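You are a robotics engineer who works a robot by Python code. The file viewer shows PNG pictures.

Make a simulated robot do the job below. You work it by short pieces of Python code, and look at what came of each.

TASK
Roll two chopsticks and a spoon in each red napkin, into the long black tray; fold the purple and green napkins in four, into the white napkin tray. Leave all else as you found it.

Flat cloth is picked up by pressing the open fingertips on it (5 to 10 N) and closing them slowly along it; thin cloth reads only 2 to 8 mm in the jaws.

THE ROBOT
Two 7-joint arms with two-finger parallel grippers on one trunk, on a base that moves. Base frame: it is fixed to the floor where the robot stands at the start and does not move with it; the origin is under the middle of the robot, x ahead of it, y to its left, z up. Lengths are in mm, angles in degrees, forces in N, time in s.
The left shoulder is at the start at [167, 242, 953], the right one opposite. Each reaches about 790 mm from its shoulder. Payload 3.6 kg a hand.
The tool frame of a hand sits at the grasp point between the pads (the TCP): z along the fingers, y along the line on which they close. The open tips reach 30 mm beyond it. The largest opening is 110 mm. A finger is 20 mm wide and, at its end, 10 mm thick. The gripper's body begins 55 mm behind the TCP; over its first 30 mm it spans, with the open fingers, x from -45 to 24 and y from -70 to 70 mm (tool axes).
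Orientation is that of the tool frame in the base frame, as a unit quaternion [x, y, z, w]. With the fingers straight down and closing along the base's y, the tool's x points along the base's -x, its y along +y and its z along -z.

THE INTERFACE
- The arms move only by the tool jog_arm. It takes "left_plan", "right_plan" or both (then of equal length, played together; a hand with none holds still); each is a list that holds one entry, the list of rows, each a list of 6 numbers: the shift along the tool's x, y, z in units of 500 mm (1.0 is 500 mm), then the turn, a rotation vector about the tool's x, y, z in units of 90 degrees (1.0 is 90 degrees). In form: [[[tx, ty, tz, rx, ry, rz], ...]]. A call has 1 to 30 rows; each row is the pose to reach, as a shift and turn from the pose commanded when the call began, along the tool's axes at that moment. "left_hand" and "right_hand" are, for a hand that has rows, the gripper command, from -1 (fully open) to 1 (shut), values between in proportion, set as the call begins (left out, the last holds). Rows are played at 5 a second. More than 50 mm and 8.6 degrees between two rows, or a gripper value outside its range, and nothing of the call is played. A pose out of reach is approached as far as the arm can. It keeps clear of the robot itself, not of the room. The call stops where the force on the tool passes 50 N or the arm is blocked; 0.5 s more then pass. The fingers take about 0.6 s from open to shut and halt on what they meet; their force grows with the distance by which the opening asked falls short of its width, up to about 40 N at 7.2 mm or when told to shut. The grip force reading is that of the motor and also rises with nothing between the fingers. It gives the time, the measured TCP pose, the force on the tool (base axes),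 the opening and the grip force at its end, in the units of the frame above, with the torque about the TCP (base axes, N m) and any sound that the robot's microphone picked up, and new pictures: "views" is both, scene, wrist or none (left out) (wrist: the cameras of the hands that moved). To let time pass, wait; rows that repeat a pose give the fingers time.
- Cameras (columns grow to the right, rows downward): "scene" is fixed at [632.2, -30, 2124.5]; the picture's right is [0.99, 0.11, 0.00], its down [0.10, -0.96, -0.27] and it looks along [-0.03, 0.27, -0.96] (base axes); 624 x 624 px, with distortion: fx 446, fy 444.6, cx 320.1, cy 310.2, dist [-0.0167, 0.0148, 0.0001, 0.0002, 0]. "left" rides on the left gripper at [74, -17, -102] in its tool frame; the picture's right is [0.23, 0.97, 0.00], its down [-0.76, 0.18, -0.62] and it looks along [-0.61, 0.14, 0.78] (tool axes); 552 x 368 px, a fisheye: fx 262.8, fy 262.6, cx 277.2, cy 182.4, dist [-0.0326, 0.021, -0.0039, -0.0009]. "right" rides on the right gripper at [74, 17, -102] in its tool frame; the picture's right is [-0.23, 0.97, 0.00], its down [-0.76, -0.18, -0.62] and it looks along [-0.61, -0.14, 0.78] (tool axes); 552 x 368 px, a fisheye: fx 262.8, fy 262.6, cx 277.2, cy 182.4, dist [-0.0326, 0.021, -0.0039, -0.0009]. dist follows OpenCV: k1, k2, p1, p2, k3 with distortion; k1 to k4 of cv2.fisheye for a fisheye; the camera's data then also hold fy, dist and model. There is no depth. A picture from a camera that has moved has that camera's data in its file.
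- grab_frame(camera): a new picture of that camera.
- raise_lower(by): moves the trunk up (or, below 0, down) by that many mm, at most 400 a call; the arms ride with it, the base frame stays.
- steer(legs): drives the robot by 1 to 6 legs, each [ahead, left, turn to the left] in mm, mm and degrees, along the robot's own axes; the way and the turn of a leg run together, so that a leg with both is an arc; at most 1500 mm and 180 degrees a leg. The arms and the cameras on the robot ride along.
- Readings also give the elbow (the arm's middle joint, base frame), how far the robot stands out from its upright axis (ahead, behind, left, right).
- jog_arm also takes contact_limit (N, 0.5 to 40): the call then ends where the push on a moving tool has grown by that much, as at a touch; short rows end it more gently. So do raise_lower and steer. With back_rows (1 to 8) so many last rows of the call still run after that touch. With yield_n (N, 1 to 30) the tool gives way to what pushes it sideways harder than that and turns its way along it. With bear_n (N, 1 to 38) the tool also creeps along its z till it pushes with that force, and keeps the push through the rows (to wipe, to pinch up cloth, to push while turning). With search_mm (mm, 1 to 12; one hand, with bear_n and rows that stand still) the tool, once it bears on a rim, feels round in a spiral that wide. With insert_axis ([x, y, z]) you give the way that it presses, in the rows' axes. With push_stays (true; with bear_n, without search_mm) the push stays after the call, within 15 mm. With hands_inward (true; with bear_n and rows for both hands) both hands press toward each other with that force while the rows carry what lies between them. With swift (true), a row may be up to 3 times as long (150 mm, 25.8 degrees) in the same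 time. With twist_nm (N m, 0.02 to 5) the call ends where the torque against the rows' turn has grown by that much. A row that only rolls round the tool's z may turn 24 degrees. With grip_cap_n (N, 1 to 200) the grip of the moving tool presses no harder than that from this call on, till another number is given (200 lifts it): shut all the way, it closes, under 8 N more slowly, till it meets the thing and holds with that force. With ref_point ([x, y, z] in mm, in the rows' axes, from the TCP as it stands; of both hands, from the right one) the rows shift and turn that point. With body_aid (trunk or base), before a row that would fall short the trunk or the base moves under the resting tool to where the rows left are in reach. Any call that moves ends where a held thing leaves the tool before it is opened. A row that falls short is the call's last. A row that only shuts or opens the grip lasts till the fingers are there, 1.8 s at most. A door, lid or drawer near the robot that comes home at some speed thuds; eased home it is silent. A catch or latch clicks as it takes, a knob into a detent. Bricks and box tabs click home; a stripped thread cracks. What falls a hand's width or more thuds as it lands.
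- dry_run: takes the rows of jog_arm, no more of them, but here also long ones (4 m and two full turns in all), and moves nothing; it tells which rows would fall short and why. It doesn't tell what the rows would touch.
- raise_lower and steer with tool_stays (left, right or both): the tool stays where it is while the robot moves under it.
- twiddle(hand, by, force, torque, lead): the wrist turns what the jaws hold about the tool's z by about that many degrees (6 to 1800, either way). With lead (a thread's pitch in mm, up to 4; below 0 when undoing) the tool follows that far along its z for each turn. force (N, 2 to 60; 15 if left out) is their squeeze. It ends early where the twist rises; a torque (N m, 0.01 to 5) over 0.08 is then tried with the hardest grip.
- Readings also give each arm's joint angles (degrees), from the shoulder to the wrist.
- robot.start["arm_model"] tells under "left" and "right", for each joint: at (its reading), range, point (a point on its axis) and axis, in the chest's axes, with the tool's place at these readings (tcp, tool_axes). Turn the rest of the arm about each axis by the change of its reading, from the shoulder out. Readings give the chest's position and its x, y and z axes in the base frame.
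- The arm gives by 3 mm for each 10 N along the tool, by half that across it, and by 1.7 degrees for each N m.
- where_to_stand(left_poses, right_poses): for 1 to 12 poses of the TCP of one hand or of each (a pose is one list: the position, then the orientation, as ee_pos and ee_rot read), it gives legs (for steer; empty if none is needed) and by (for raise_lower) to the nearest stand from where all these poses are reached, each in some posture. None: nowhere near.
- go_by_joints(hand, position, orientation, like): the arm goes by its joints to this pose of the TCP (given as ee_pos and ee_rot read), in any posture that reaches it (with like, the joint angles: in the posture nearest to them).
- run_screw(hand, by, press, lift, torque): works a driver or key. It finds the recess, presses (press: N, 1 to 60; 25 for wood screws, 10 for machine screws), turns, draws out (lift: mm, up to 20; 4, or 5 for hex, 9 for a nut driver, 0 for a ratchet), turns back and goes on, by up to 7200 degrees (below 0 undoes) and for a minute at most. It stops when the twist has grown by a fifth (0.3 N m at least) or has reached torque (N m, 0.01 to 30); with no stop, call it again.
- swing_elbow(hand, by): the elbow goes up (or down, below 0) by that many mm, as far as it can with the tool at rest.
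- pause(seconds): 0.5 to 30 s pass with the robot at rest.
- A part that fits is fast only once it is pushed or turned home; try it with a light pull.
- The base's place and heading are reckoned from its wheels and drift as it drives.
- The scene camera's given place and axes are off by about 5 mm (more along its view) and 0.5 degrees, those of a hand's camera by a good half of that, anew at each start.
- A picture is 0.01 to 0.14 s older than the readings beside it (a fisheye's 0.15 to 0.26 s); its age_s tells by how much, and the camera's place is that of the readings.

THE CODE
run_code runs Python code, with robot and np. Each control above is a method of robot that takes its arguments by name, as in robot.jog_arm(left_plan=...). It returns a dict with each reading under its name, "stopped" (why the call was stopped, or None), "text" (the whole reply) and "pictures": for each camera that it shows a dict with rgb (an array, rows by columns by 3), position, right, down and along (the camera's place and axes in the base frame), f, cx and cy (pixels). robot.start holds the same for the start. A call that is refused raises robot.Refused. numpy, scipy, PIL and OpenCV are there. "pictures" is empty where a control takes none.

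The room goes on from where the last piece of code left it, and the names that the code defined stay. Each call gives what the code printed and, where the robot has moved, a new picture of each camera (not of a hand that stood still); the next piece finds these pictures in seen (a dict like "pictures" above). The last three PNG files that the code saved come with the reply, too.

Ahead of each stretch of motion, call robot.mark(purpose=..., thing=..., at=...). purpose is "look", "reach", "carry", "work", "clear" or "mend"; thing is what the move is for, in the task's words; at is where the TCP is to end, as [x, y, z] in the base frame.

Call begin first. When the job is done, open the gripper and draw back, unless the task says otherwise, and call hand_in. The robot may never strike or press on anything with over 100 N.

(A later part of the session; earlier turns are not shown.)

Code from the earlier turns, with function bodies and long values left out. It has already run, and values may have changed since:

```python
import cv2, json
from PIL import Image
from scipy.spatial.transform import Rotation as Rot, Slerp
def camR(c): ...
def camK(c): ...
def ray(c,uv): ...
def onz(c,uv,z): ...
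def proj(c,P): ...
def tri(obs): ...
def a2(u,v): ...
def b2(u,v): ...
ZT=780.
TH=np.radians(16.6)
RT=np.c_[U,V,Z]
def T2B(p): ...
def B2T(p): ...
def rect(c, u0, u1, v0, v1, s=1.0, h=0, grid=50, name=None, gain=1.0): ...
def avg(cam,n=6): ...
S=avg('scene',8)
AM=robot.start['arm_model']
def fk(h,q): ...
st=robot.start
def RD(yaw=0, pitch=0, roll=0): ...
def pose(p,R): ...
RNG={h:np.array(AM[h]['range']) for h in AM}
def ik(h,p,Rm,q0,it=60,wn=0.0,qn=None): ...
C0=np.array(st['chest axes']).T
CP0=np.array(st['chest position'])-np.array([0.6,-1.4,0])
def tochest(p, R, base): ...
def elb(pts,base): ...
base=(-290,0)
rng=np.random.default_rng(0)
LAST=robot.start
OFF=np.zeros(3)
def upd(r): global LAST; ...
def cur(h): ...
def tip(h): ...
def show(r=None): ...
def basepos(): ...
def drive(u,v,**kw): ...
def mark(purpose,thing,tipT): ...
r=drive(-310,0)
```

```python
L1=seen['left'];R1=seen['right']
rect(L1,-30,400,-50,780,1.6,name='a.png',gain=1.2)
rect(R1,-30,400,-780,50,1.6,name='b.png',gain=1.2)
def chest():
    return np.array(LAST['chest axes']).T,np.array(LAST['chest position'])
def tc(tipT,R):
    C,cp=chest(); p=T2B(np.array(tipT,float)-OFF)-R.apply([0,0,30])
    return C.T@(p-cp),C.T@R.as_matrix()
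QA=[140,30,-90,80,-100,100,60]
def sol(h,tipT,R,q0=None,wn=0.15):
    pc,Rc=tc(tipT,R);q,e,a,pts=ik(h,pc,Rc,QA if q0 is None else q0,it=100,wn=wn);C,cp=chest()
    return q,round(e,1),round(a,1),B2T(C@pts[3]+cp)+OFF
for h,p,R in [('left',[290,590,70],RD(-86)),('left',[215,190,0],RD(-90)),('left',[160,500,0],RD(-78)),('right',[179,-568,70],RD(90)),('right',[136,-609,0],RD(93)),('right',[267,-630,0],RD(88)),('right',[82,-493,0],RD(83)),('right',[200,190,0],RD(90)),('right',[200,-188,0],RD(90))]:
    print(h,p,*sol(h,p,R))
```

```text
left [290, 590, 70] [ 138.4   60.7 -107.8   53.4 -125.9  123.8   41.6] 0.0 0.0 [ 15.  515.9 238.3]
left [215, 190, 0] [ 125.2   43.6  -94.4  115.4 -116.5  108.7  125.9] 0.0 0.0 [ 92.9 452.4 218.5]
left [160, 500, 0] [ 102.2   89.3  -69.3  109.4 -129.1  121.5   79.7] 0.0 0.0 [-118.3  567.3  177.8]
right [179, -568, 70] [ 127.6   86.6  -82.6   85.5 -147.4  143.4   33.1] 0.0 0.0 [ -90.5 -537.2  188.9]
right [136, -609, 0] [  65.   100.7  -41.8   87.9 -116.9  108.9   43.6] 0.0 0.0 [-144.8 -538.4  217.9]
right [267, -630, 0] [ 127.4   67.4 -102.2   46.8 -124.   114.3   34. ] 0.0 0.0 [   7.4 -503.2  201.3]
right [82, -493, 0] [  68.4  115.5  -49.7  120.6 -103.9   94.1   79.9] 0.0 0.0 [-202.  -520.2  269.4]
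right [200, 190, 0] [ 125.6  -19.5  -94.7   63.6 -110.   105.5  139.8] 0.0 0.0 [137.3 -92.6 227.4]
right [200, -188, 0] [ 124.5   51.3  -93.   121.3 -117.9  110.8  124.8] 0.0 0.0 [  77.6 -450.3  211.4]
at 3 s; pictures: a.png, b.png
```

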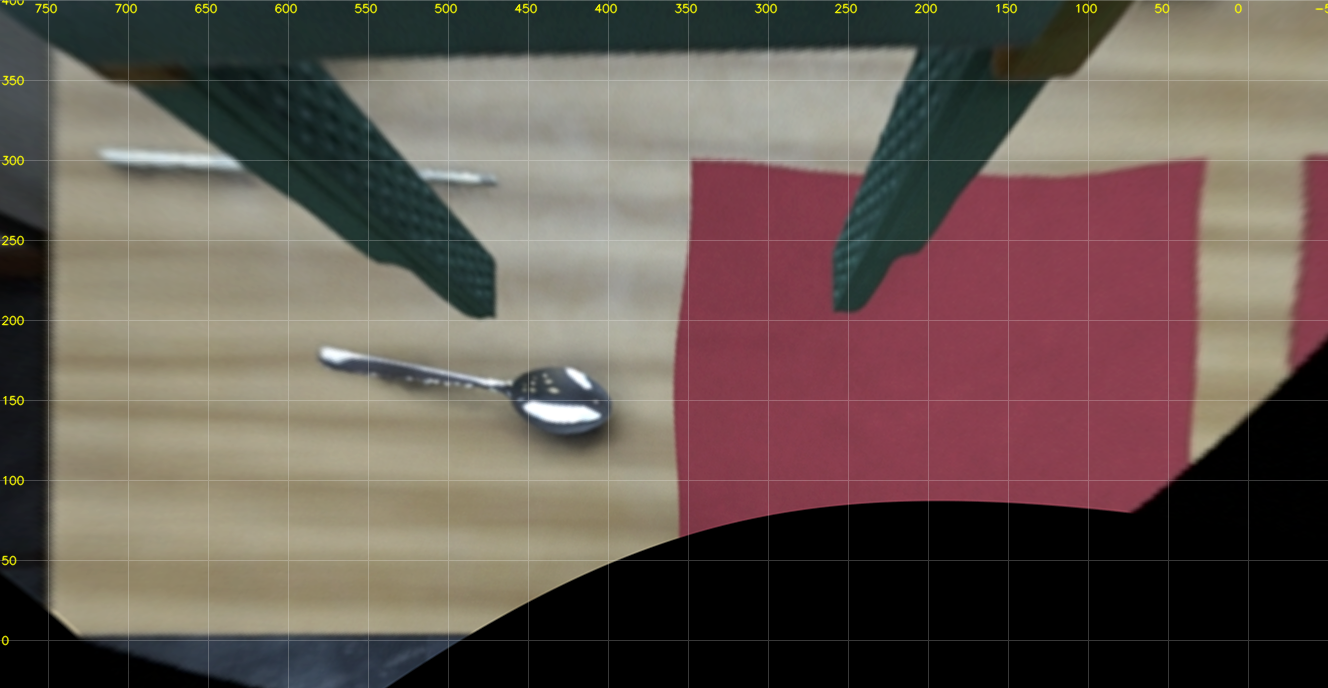

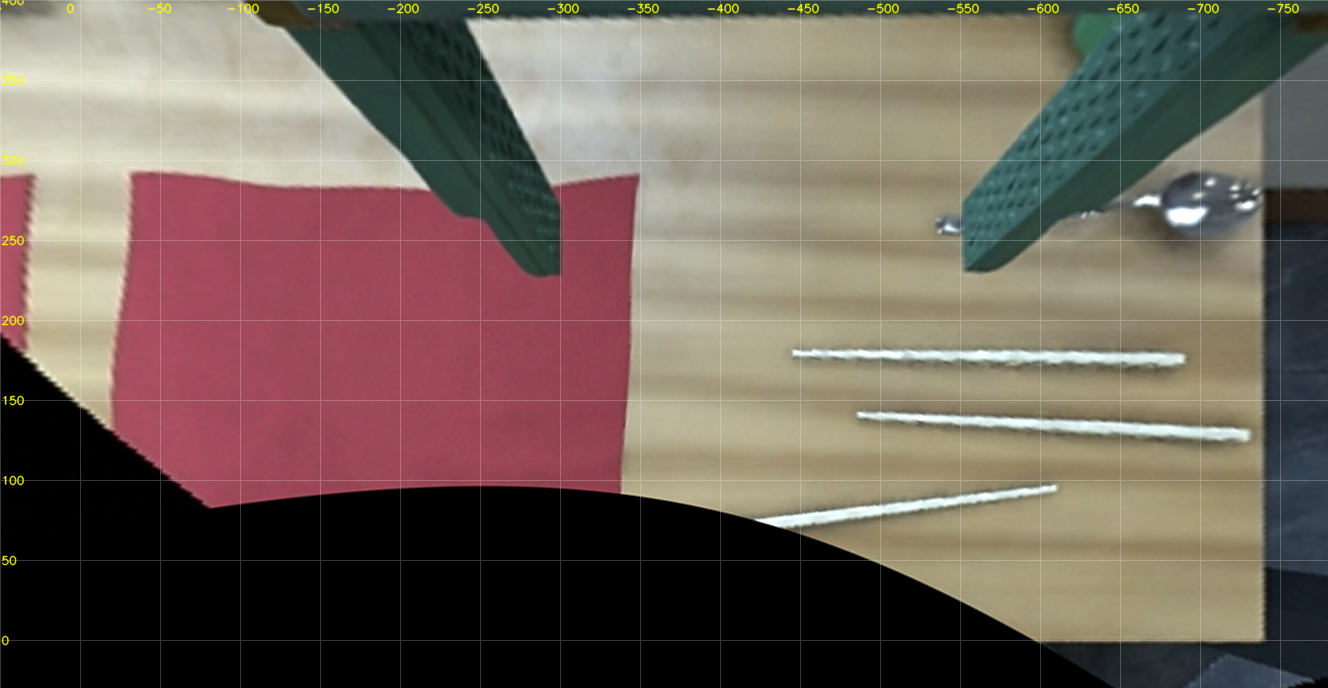

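```python
def jpath(h,q1,n=8):
    q0=np.array(LAST[h+'_joint angles']);C,cp=chest()
    for s in np.linspace(0,1,n+1):
        p,Rm,pts,ax=fk(h,q0+(q1-q0)*s)
        print(round(s,2),B2T(C@(p+30*Rm[:,2])+cp),np.round(RT.T@C@Rm[:,2]*10),'elb',B2T(C@pts[3]+cp))
qL=sol('left',[291,592,80],RD(-86.5))[0];print(qL);jpath('left',qL)
qR=sol('right',[178,-568,80],RD(89),q0=[114,85,-80,85,-130,125,40],wn=0)[0];print(qR);jpath('right',qR)
```

```text
[ 139.8   59.5 -109.    51.2 -126.1  125.1   39.1]
0.0 [149.  348.7 117.2] [  0.   0. -10.] elb [-102.7  483.8  384. ]
0.12 [265.1 474.  179.9] [ 6.  1. -8.] elb [-150.5  518.   345. ]
0.25 [312.  596.1 260.5] [ 9.  2. -3.] elb [-174.8  543.9  292.9]
0.38 [323.2 651.4 306. ] [10.  2.  1.] elb [-172.8  560.7  239.3]
0.5 [342.5 623.6 293. ] [10. -1.  2.] elb [-146.8  567.9  195.9]
0.62 [367.1 548.3 220.9] [ 9. -5.  1.] elb [-104.2  565.8  172. ]
0.75 [368.5 495.3 118.3] [ 7. -6. -4.] elb [-55.2 555.  172.7]
0.88 [339.  517.3  51. ] [ 3. -4. -8.] elb [-11.  536.7 198.1]
1.0 [291. 592.  80.] [  0.   0. -10.] elb [ 18.5 512.3 244.1]
[ 124.4   86.   -77.3   84.9 -151.5  148.    30.3]
0.0 [ 165.9 -408.5  172. ] [ -0.  -0. -10.] elb [ 149.2 -148.7  264.4]
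0.12 [  41.8 -457.9  249. ] [-3. -1. -9.] elb [ 157.6 -214.4  270.8]
0.25 [ -63.1 -424.4  326.4] [-6. -0. -8.] elb [ 153.2 -278.6  271.9]
0.38 [ -98.9 -334.3  387. ] [-7.  3. -7.] elb [ 137.4 -339.2  268. ]
0.5 [ -46.2 -244.3  411.3] [-5.  6. -6.] elb [ 111.2 -394.8  259.3]
0.62 [  69.3 -213.9  385.2] [-2.  7. -6.] elb [  75.  -444.2  246.4]
0.75 [ 185.3 -273.9  308.1] [ 1.  6. -8.] elb [  29.4 -485.7  229.7]
0.88 [ 234.2 -409.1  196.4] [ 2.  3. -9.] elb [ -25.2 -517.4  210.4]
1.0 [ 178. -568.   80.] [  0.   0. -10.] elb [ -87.7 -536.7  189.4]
at 3 s; pictures: none, as the robot has not moved
```

```python
def gbj(h,tipT,R,like):
    p=T2B(np.array(tipT,float)-OFF)-R.apply([0,0,30])
    return upd(robot.go_by_joints(hand=h,position=[float(x) for x in p],orientation=[float(x) for x in R.as_quat()],like=[float(x) for x in like]))
mark('reach','chopstick',[293,594,80])
try:
    r=gbj('left',[293,594,80],RD(-86.5),qL);show()
except robot.Refused as e: print('L',e)
mark('reach','chopstick',[178,-572,80])
try:
    r=gbj('right',[178,-572,80],RD(89),qR);show()
except robot.Refused as e: print('R',e)
```

```text
t 9.9 stopped: None
  left tip [293.2 592.1  80.5] w 109.7 gf 0.0 F [-0.3  0.1 -0.4] q [ 140   59 -110   50 -126  125   39]
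  right tip [ 167.  -408.8  170.6] w 110.0 gf 0.1 F [ 0.1 -0.7 -0.7] q [129 -19  65 104   5 151  24]
t 15.8 stopped: None
  left tip [293.3 592.2  80.2] w 109.7 gf 0.1 F [-0.1 -0.2  0.1] q [ 140   59 -110   50 -126  125   39]
  right tip [ 178.5 -571.9   79.3] w 110.0 gf 0.0 F [ 0.5  0.2 -0.5] q [ 117   86  -69   84 -155  151   27]
at 16 s; pictures: scene, right, left
```

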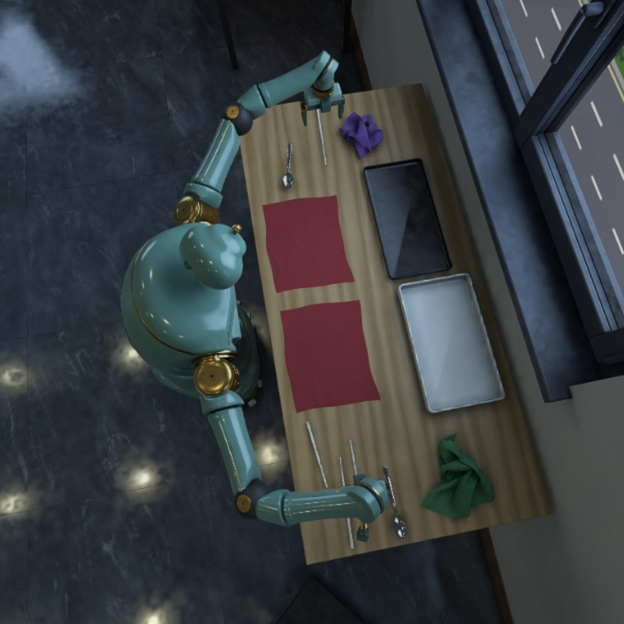

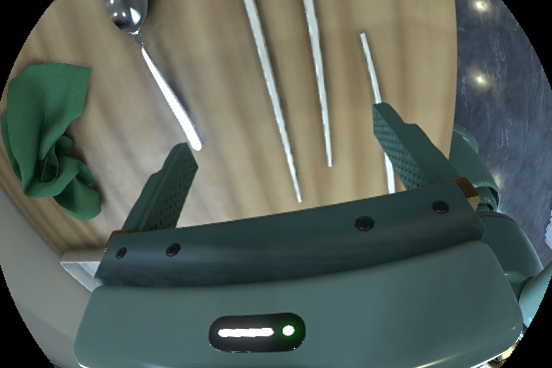

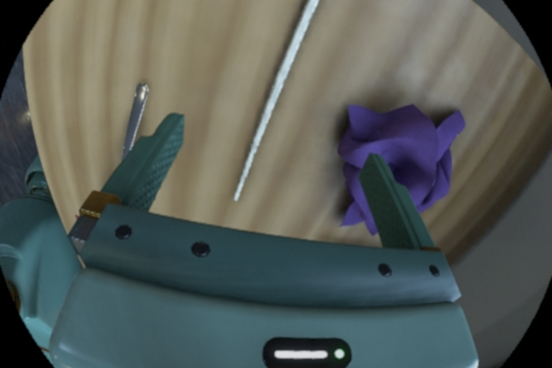

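```python
L2=avg('left',4);R2=avg('right',4)
def rect(c,u0,u1,v0,v1,s=1.,h=0,grid=50,name=None,gain=1.0,off=None):
    if off is None: off=np.zeros(3) if c['model']!='fisheye' else c.get('off',OFF)
    vs=np.arange(v1,v0,-1/s); us=np.arange(u1,u0,-1/s)
    VV,UU=np.meshgrid(vs,us)
    P=T2B(np.c_[UU.ravel(),VV.ravel(),np.full(UU.size,h)]-off)
    uv=proj(c,P).astype(np.float32)
    im=cv2.remap(c['rgb'],uv[:,0].reshape(UU.shape),uv[:,1].reshape(UU.shape),cv2.INTER_CUBIC)
    if gain!=1: im=np.clip(im.astype(float)*gain,0,255).astype(np.uint8)
    im=np.ascontiguousarray(im)
    if grid:
        ov=im.copy()
        for v in range(int(np.ceil(v0/grid)*grid),int(v1)+1,grid):
            x=int(round((v1-v)*s)); cv2.line(ov,(x,0),(x,im.shape[0]),(255,255,255),1)
        for u in range(int(np.ceil(u0/grid)*grid),int(u1)+1,grid):
            y=int(round((u1-u)*s)); cv2.line(ov,(0,y),(im.shape[1],y),(255,255,255),1)
        im=cv2.addWeighted(ov,0.2,im,0.8,0)
        for v in range(int(np.ceil(v0/grid)*grid),int(v1)+1,grid):
            x=int(round((v1-v)*s)); cv2.putText(im,str(v),(x-14,12),0,0.38,(255,255,0),1,cv2.LINE_AA)
        for u in range(int(np.ceil(u0/grid)*grid),int(u1)+1,grid):
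            y=int(round((u1-u)*s)); cv2.putText(im,str(u),(1,y+4),0,0.38,(255,255,0),1,cv2.LINE_AA)
    if name: Image.fromarray(im).save(name)
    return im
rect(L2,100,540,380,720,2.5,h=5,grid=20,name='a.png',gain=1.3)
rect(R2,30,560,-740,-400,2.2,h=5,grid=20,name='b.png',gain=1.2)
print(B2T(tri([(R1,(251,89)),(R2,(300,202))])[0]),B2T(tri([(R1,(210,68)),(R2,(330,167))])[0]),B2T(tri([(R1,(117,68)),(R2,(362,33))])[0]))
print(B2T(tri([(L1,(342,205)),(L2,(236,201))])[0]),B2T(tri([(L1,(446,158)),(L2,(144,82))])[0]))
```

```text
[ 182.2 -445.9   -3.6] [ 143.1 -486.5   -3. ] [  96.9 -612.5   -5.8]
[285.  468.6   3.6] [176.1 579.8   3.2]
at 16 s; pictures: a.png, b.png
```

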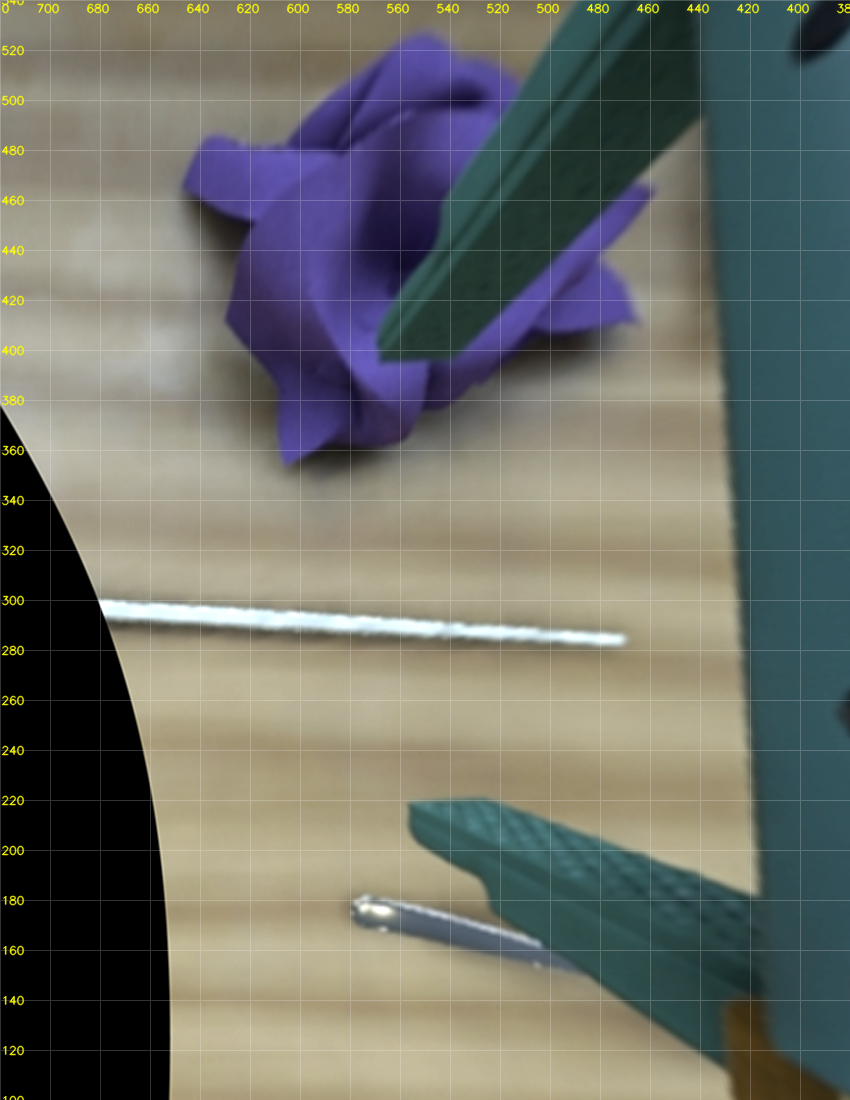

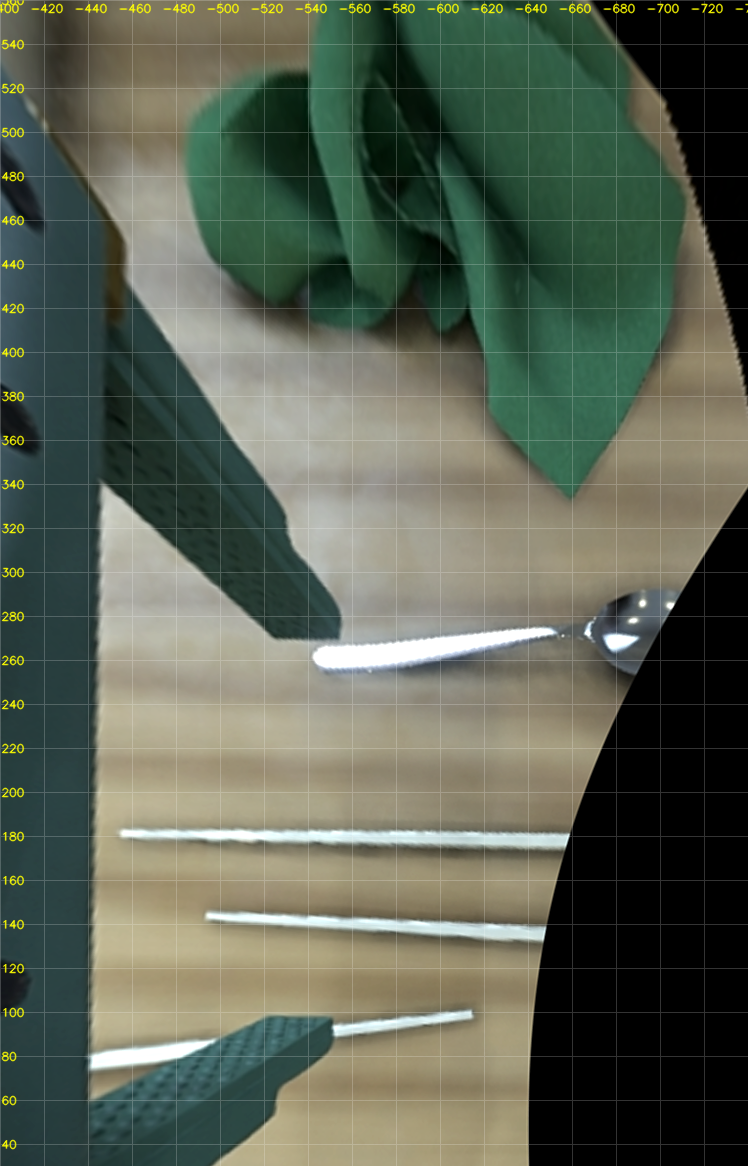

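```python
from scipy.interpolate import PchipInterpolator
def gcmd(w): return float(np.clip(1-w/55.,-1,1))
def dense(h,wps):
    P=[tip(h)];Rs=[cur(h)[1]]
    for w in wps:
        if isinstance(w,tuple): p,R=w
        else: p,R=w,Rs[-1]
        P.append(np.array(p,float));Rs.append(R)
    P=np.array(P)
    seg=np.array([max(np.linalg.norm(P[i+1]-P[i]),np.degrees((Rs[i].inv()*Rs[i+1]).magnitude())*4,0.01) for i in range(len(P)-1)])
    s=np.r_[0,np.cumsum(seg)];ss=np.linspace(0,s[-1],400)
    PP=PchipInterpolator(s,P)(ss);RR=Slerp(s,Rot.concatenate(Rs))(np.clip(ss,0,s[-1]))
    return PP,RR
def sample(h,wps,speed,n=None,ease=True):
    PP,RR=dense(h,wps)
    TC=PP-RR.apply([0,0,30])@RT
    c=np.r_[0,np.cumsum(np.maximum(np.linalg.norm(np.diff(TC,axis=0),axis=1)/(min(speed,235)/5),np.degrees((RR[:-1].inv()*RR[1:]).magnitude())/8.0)+1e-9)]
    need=int(np.ceil(c[-1]+(1.0 if ease else 0)));need=max(need,1)
    if n is None: return need
    w=np.ones(n)
    if ease and n>=3: w[0]=w[-1]=0.5
    f=np.cumsum(w)/w.sum()*c[-1];idx=np.interp(f,c,np.arange(400))
    P=np.c_[[np.interp(idx,np.arange(400),PP[:,k]) for k in range(3)]].T
    R=Slerp(np.arange(400),RR)(np.clip(idx,0,399))
    return [(P[i],R[i]) for i in range(n)]
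def torows(h,poses):
    p0=np.array(LAST[h+'_ee_pos']);R0=Rot.from_quat(LAST[h+'_ee_rot']);rows=[]
    for p,R in poses:
        pb=T2B(np.array(p)-OFF)-R.apply([0,0,30])
        rows.append([float(x) for x in np.r_[R0.inv().apply(pb-p0)/500,np.degrees((R0.inv()*R).as_rotvec())/90]])
    return rows
def plan(L=None,R=None,speed=220,n=None,ease=True):
    W={h:w for h,w in(('left',L),('right',R)) if w is not None}
    N=max(sample(h,w,speed,None,ease) for h,w in W.items());N=max(N,n or 0)
    return {h:sample(h,w,speed,N,ease) for h,w in W.items()},N
def play(PL,lw=None,rw=None,quiet=False,**kw):
    N=len(next(iter(PL.values())));k=int(np.ceil(N/30));cuts=np.linspace(0,N,k+1).round().astype(int)
    for a,b in zip(cuts[:-1],cuts[1:]):
        args={h+'_plan':[torows(h,P[a:b])] for h,P in PL.items()}
        if lw is not None: args['left_hand']=gcmd(lw)
        if rw is not None: args['right_hand']=gcmd(rw)
        r=upd(robot.jog_arm(**args,**kw))
        if r['stopped']: break
    if not quiet: show(r)
    return r
def go(L=None,R=None,lw=None,rw=None,speed=220,n=None,ease=True,hold=0,quiet=False,**kw):
    PL,N=plan(L,R,speed,n,ease)
    for h in PL: PL[h]=PL[h]+[PL[h][-1]]*hold
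    return play(PL,lw,rw,quiet,**kw)
def dry(L=None,R=None,speed=220,n=None):
    PL,N=plan(L,R,speed,n)
    if N>30:
        idx=np.linspace(0,N-1,30).round().astype(int);PL={h:[P[i] for i in idx] for h,P in PL.items()}
    r=robot.dry_run(**{h+'_plan':[torows(h,P)] for h,P in PL.items()});print(N,r['text']);return r
def grip(lw=None,rw=None,n=1,quiet=False,**kw):
    args={}
    if lw is not None: args['left_plan']=[[[0.]*6]*n];args['left_hand']=gcmd(lw)
    if rw is not None: args['right_plan']=[[[0.]*6]*n];args['right_hand']=gcmd(rw)
    r=upd(robot.jog_arm(**args,**kw))
    if not quiet: show(r)
    return r
mark('reach','chopsticks',[292,592,0])
go(L=[([292,592,9],RD(-86.5))],R=[([179,-570,7],RD(91))],lw=30,rw=28,speed=120)
r=go(L=[[292,592,-10]],speed=12,ease=False,contact_limit=2.5);print(r['text'][:300])
r=go(R=[[179,-570,-12]],speed=12,ease=False,contact_limit=2.5)
```

```text
t 18.0 stopped: None
  left tip [291.  597.    8.6] w 30.1 gf 0.0 F [-0.8  0.5 -0.6] q [ 130   64 -105   57 -122  114   47]
  right tip [ 178.  -568.4    7.1] w 28.2 gf 0.0 F [-0.3 -0.1  0.4] q [ 106   90  -71   89 -134  125   46]
t 19.8 stopped: stopped in row 7 (left hand): the force on the tool changed by as much as was asked; the commanded pose now lies on the row's line, as far along as the tool got
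  left tip [291.5 591.4   0. ] w 29.7 gf 0.1 F [-1.2 -0.2  1.5] q [ 129   64 -104   58 -121  113   49]
  right tip [ 177.8 -568.3    7.1] w 28.2 gf 0.1 F [-0.3 -0.5  1.2] q [ 106   90  -71   89 -134  125   46]
clock: 19.8
left_ee_pos: [527.5, 999.5, 810.0]
left_ee_rot: [0.573, 0.82, -0.001, -0.001]
left_ft_force: [-1.1, -0.5, 1.5]
left_ft_torque: [-0.03, -0.02, 0.01]
left_width: 29.7
left_grasp_force: 0.1
left_joint angles: [128.8, 63.9, -104.2, 57.7, -121.0, 112.8, 48.9]
left_elbow: [277.4, 854.3, 988.3]
t 21.4 stopped: stopped in row 6 (right hand): the force on the tool changed by as much as was asked; the commanded pose now lies on the row's line, as far along as the tool got
  left tip [291.5 591.4   0. ] w 29.6 gf 0.1 F [-0.4 -0.1  1.5] q [ 129   64 -104   58 -121  113   49]
  right tip [ 179.5 -569.5    0.6] w 28.0 gf 0.1 F [-0.9 -0.2  0.2] q [ 105   90  -72   89 -133  122   47]
at 21 s; pictures: scene, right, left
```

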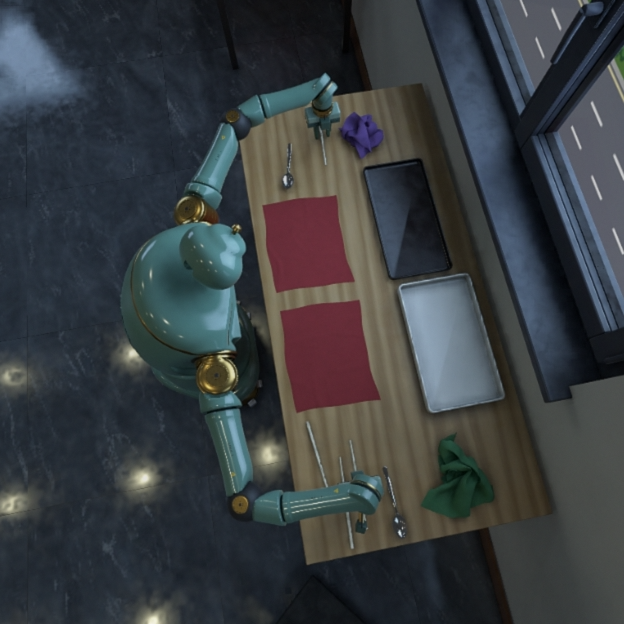

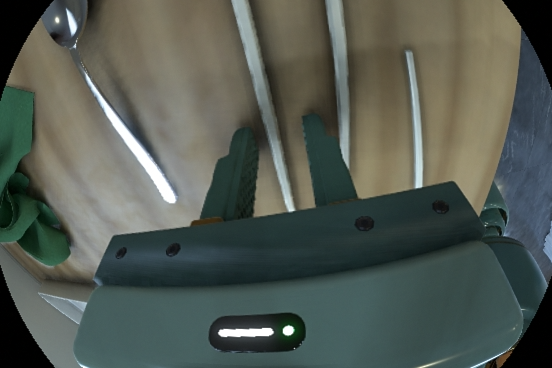

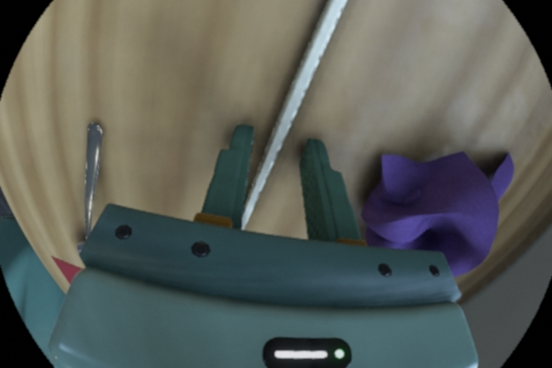

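```python
mark('reach','chopsticks',tip('left'))
grip(lw=0,rw=0,grip_cap_n=25)
Lw=[[290,585,35],([255,400,60],RD(-88)),([217,200,30],RD(-90)),[217,193,3.5]]
Rw=[[180,-563,35],([200,-380,60],RD(90.5)),([216,-197,30],RD(90)),[216,-190,3.5]]
dry(Lw,Rw)
if LAST['left_width']>2 and LAST['right_width']>2:
    mark('carry','chopsticks',[217,193,3.5])
    go(Lw,Rw,speed=200,hold=1)
```

```text
t 23.2 stopped: None
  left tip [291.3 591.5   0. ] w 5.7 gf 24.5 F [-1.   0.8  1.3] q [ 129   64 -104   58 -121  113   49]
  right tip [ 179.5 -569.1    0.6] w 5.7 gf 24.5 F [-1.5  0.1  2.6] q [ 105   90  -72   89 -133  123   47]
12 every row is in reach
t 26.3 stopped: None
  left tip [217.8 193.6   1. ] w 5.7 gf 24.6 F [-0.5 -0.   0.3] q [ 121   44  -89  115 -121  114  123]
  right tip [ 215.4 -192.     0.3] w 5.7 gf 24.7 F [-0.4  0.1  1.1] q [ 104   48  -68  118 -140  135  109]
at 26 s; pictures: scene, right, left
```

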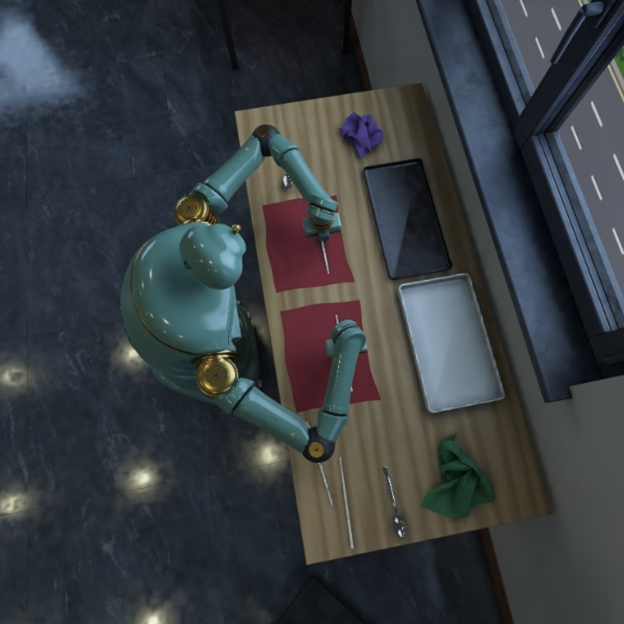

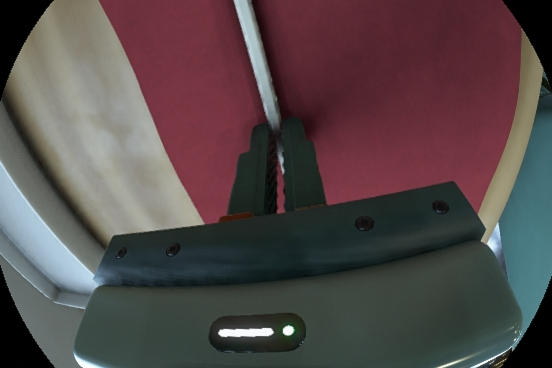

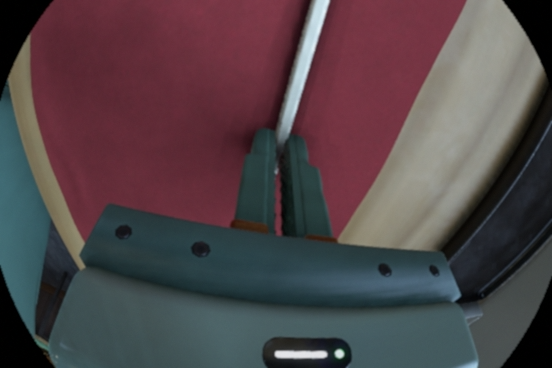

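```python
def oerr(h,R): return np.degrees((cur(h)[1]*R.inv()).as_rotvec())@RT
print(np.round(oerr('left',RD(-90)),2).tolist(),np.round(oerr('right',RD(90)),2).tolist())
mark('clear','chopsticks',[217,193,40])
go(L=[[217,195,22]],R=[[215,-193,22]],lw=14,rw=14,speed=150,ease=False,quiet=True)
mark('reach','spoon and chopstick',[159,492,30])
go(L=[([210,230,50],RD(-91)),([165,450,55],RD(-99)),([159,492,30],RD(-100))],R=[([200,-225,50],RD(91)),([95,-460,55],RD(96.5)),([83,-493,30],RD(97.2))],lw=32,rw=28)
print(np.round(oerr('left',RD(-100)),2).tolist(),np.round(oerr('right',RD(97.2)),2).tolist())
L3=avg('left',3);R3=avg('right',3);S=avg('scene',4)
rect(L3,80,240,380,620,4,h=8,grid=20,name='a.png',gain=1.3)
rect(R3,20,180,-620,-380,4,h=5,grid=20,name='b.png',gain=1.2)
rect(S,0,340,-400,400,1.8,h=3,name='c.png',gain=1.3)
```

```text
[0.23, -0.12, 0.07] [-0.39, 0.14, 0.07]
t 30.2 stopped: None
  left tip [158.  489.1  29.8] w 31.9 gf 0.1 F [ 0.1 -0.2 -0.5] q [ 135   88  -96  110 -130  129   55]
  right tip [  81.2 -491.3   32.2] w 27.6 gf 0.0 F [ 0.6 -0.7 -0.8] q [ 110  107  -71  120 -126  127   53]
[-0.53, 0.21, 0.21] [0.05, -0.41, -0.13]
at 30 s; pictures: scene, right, left, a.png, b.png, c.png
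```

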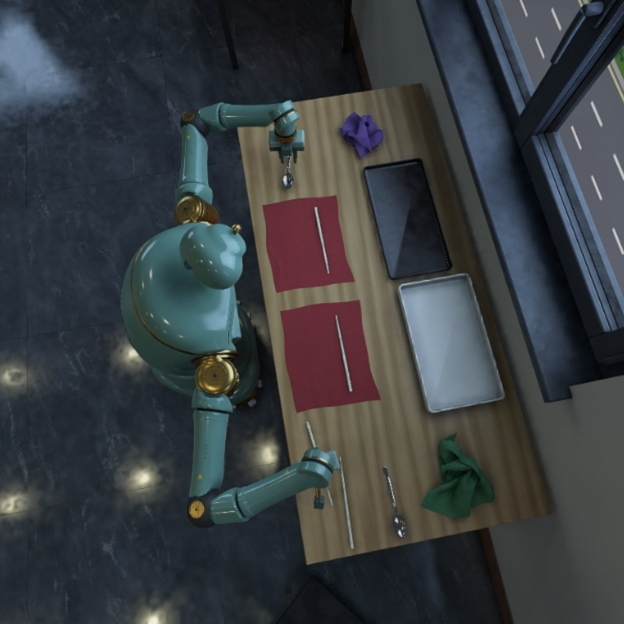

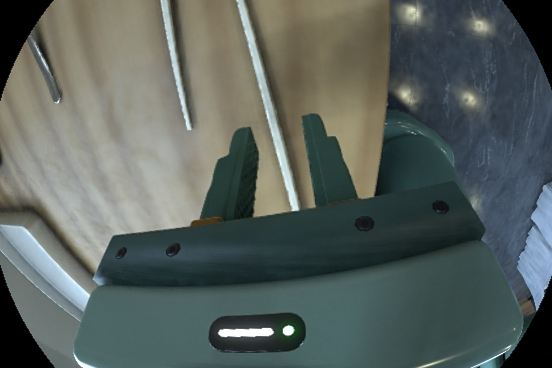

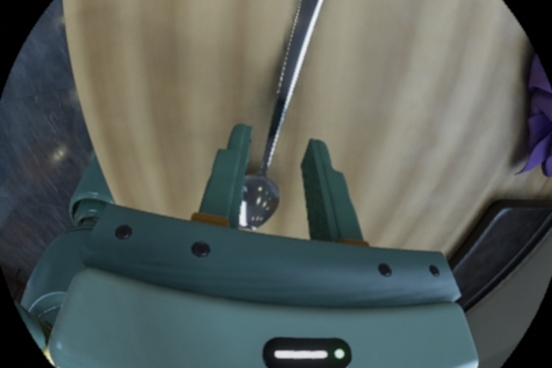

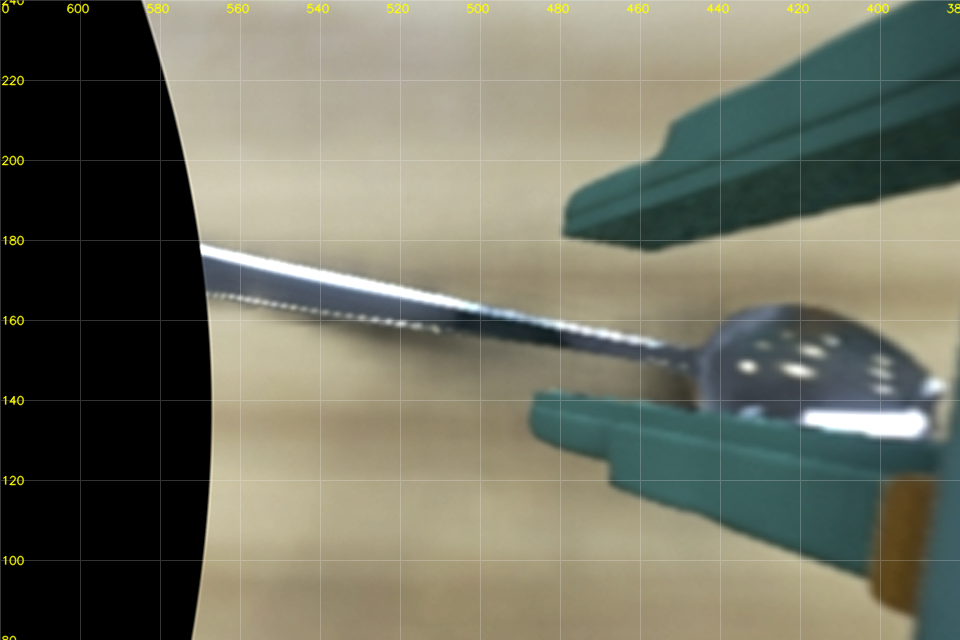

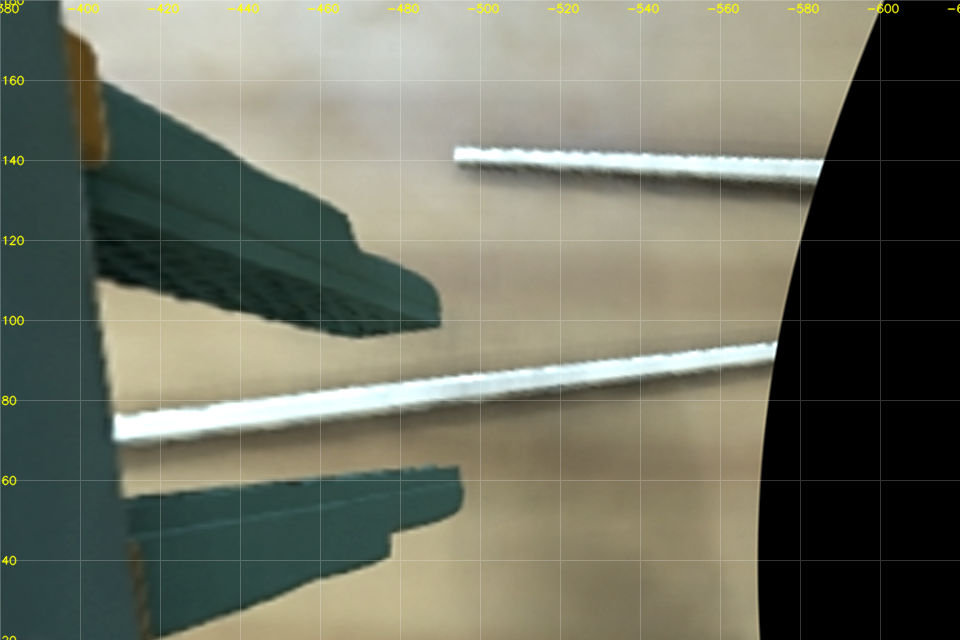

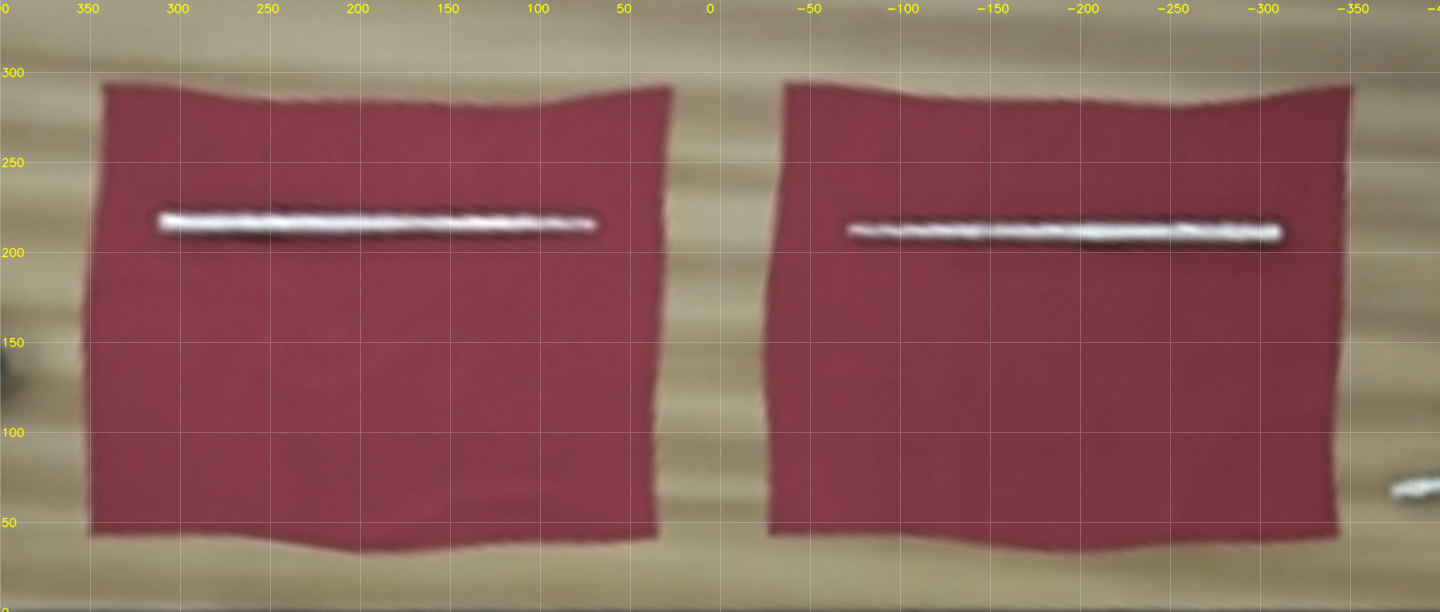

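```python
print(B2T(tri([(L1,(378,119)),(L3,(264,174))])[0]))
mark('reach','spoon and chopstick',[159,490,2])
go(L=[([159,490,2],RD(-100))],R=[([83,-493,1],RD(97))],speed=100,hold=1)
grip(lw=0,rw=0,grip_cap_n=25)
Rw=[([86,-488,35],RD(97)),([190,-280,65],RD(93)),([200,120,55],RD(90)),([196,189,22],RD(90))]
dry(R=Rw)
if LAST['left_width']>2 and LAST['right_width']>2:
    mark('carry','chopstick',[196,191,3])
    go(R=Rw)
    go(R=[([195.5,191,2.5],RD(90))],speed=80,hold=1)
```

```text
[152.9 453.5  16.7]
t 31.4 stopped: None
  left tip [159.2 492.2   2.9] w 31.9 gf 0.0 F [0.1 0.1 0.7] q [ 132   89  -98  111 -128  122   59]
  right tip [  83.5 -493.6   -0.1] w 27.6 gf 0.1 F [0.3 0.1 3. ] q [ 109  108  -77  120 -125  119   57]
t 33.5 stopped: None
  left tip [159.4 492.    2.9] w 6.6 gf 27.6 F [1.1 1.1 1.4] q [ 132   89  -98  111 -128  122   59]
  right tip [  83.8 -493.3    0. ] w 5.8 gf 24.0 F [-1.1  0.   1.8] q [ 109  108  -77  120 -125  119   57]
19 every row is in reach
t 37.9 stopped: None
  left tip [160.3 491.8   2. ] w 6.6 gf 28.3 F [0.7 0.2 1.4] q [ 132   89  -98  111 -129  122   59]
  right tip [196.  187.9  18.9] w 5.8 gf 24.3 F [ 0.4 -0.4 -0.4] q [ 116  -20  -78   65 -138  126  131]
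t 38.9 stopped: None
  left tip [160.3 491.8   2. ] w 6.6 gf 27.8 F [0.1 0.5 1.3] q [ 132   89  -98  111 -129  122   59]
  right tip [196.3 191.8   3.5] w 5.8 gf 24.3 F [-0.1 -1.3  0.4] q [ 114  -20  -79   65 -138  124  132]
at 39 s; pictures: scene, right, left
```

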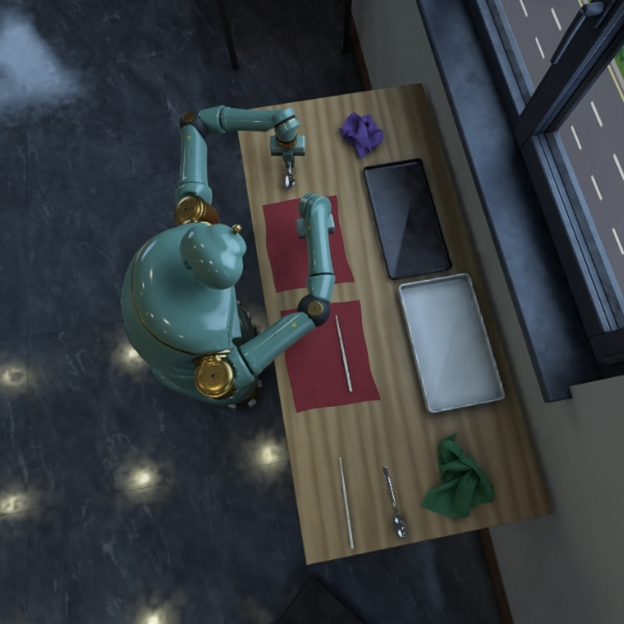

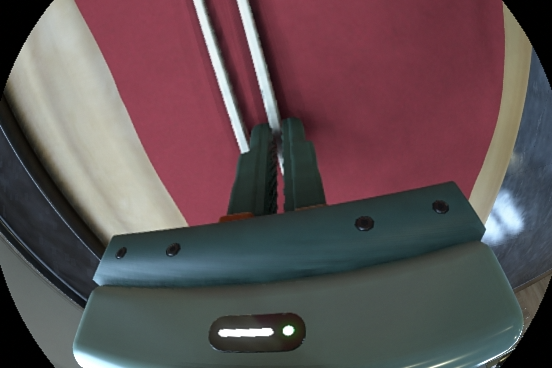

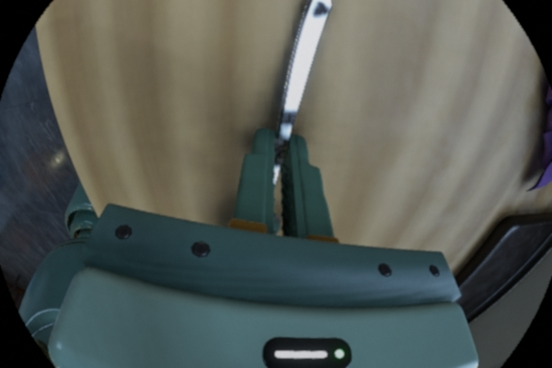

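```python
mark('clear','chopstick',[196,190,22])
go(R=[[196,190,20]],rw=13,speed=150,ease=False,quiet=True)
mark('carry','spoon',[207,183,25])
Rw=[([198,150,50],RD(90)),([205,-250,65],RD(89)),([142,-570,55],RD(87)),([137,-609,28],RD(87))]
Lw=[([161,488,40],RD(-100)),([200,230,55],RD(-91)),([207,184,28],RD(-90))]
dry(Lw,Rw)
go(Lw,Rw,rw=28)
L3=avg('left',3);R3=avg('right',3)
rect(L3,120,300,40,300,4,h=6,grid=20,name='a.png',gain=1.3)
rect(R3,60,320,-740,-480,4,h=5,grid=20,name='b.png',gain=1.2)
```

```text
20 every row is in reach
t 44.9 stopped: None
  left tip [207.3 183.   25.3] w 6.6 gf 27.6 F [ 0.5  0.2 -0.7] q [ 124   42  -88  116 -119  117  124]
  right tip [ 137.4 -611.3   26.8] w 27.5 gf 0.0 F [-0.7 -0.5 -0.3] q [ 120   95  -82   86 -140  132   37]
at 45 s; pictures: scene, right, left, a.png, b.png
```

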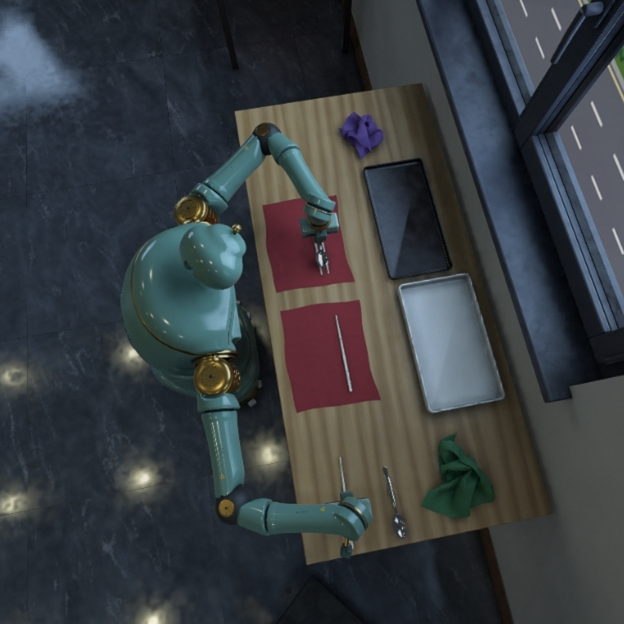

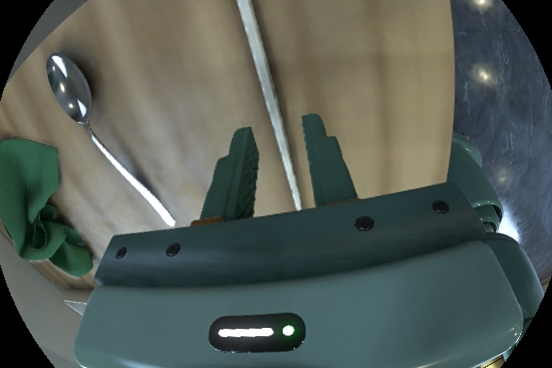

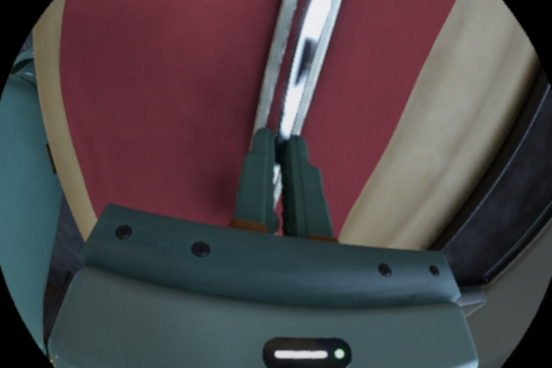

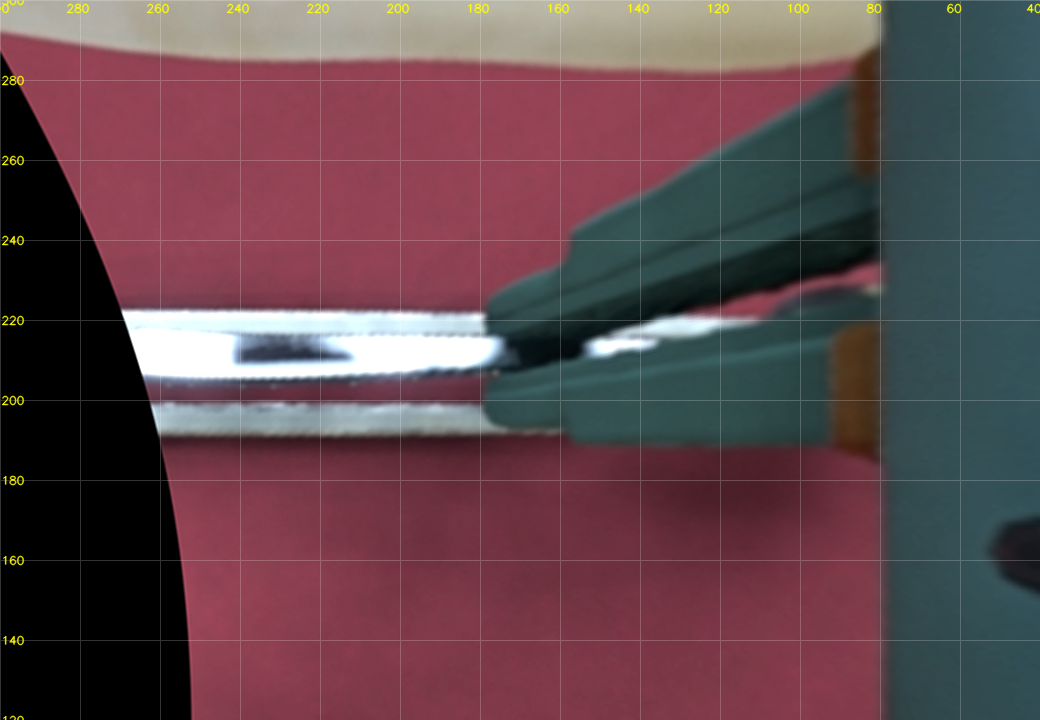

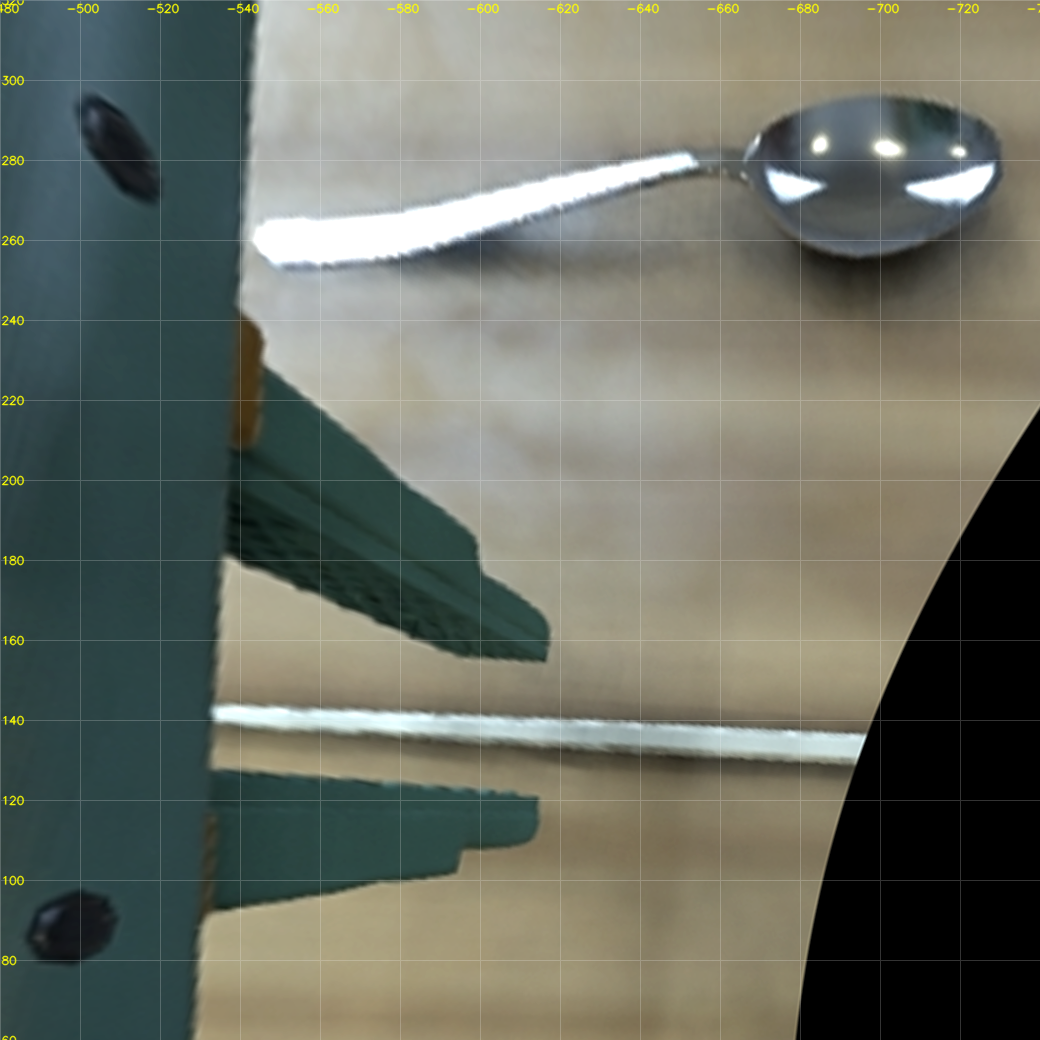

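```python
mark('carry','spoon',[207,183,10])
go(L=[([207,183,10],RD(-90))],R=[([137,-610,1.2],RD(87))],speed=100,hold=1)
grip(lw=18,rw=0,grip_cap_n=25)
if LAST['right_width']>2:
    mark('carry','chopstick',[193,-190,3])
    go(L=[[207,185,45],[215,215,110]],R=[([139,-604,35],RD(87)),([180,-300,60],RD(89)),([193,-193,24],RD(90))])
    go(R=[([193,-190,3],RD(90))],speed=80,hold=1)
```

```text
t 46.2 stopped: None
  left tip [207.4 183.2  10.9] w 6.6 gf 27.8 F [ 0.5 -0.  -1.2] q [ 122   43  -88  117 -120  115  126]
  right tip [ 136.3 -610.6   -0.4] w 27.5 gf 0.1 F [-0.   0.5 -0.1] q [ 122   97  -87   88 -135  124   42]
t 47.7 stopped: None
  left tip [205.7 184.1  10.1] w 17.9 gf 0.2 F [ 0.1 -0.2  0.3] q [ 122   43  -88  117 -120  115  126]
  right tip [ 136.6 -610.2   -0.2] w 5.7 gf 24.7 F [0.1 0.4 1.4] q [ 122   97  -87   88 -134  124   42]
t 50.6 stopped: None
  left tip [216.8 213.8 111.3] w 17.9 gf 0.1 F [ 0.  -0.6 -0.5] q [ 137   45  -88  109 -114  127  111]
  right tip [ 194.8 -189.    24.7] w 5.7 gf 25.2 F [-0.8  0.1 -0.2] q [ 116   51  -76  122 -127  128  118]
t 51.4 stopped: None
  left tip [216.9 213.8 110.9] w 17.9 gf 0.1 F [ 0.2 -0.3 -0.2] q [ 137   45  -88  109 -114  127  111]
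  right tip [ 191.5 -191.9    3.9] w 5.7 gf 24.7 F [ 1.1  0.6 -0.4] q [ 112   52  -77  124 -129  125  119]
at 51 s; pictures: scene, right, left
```

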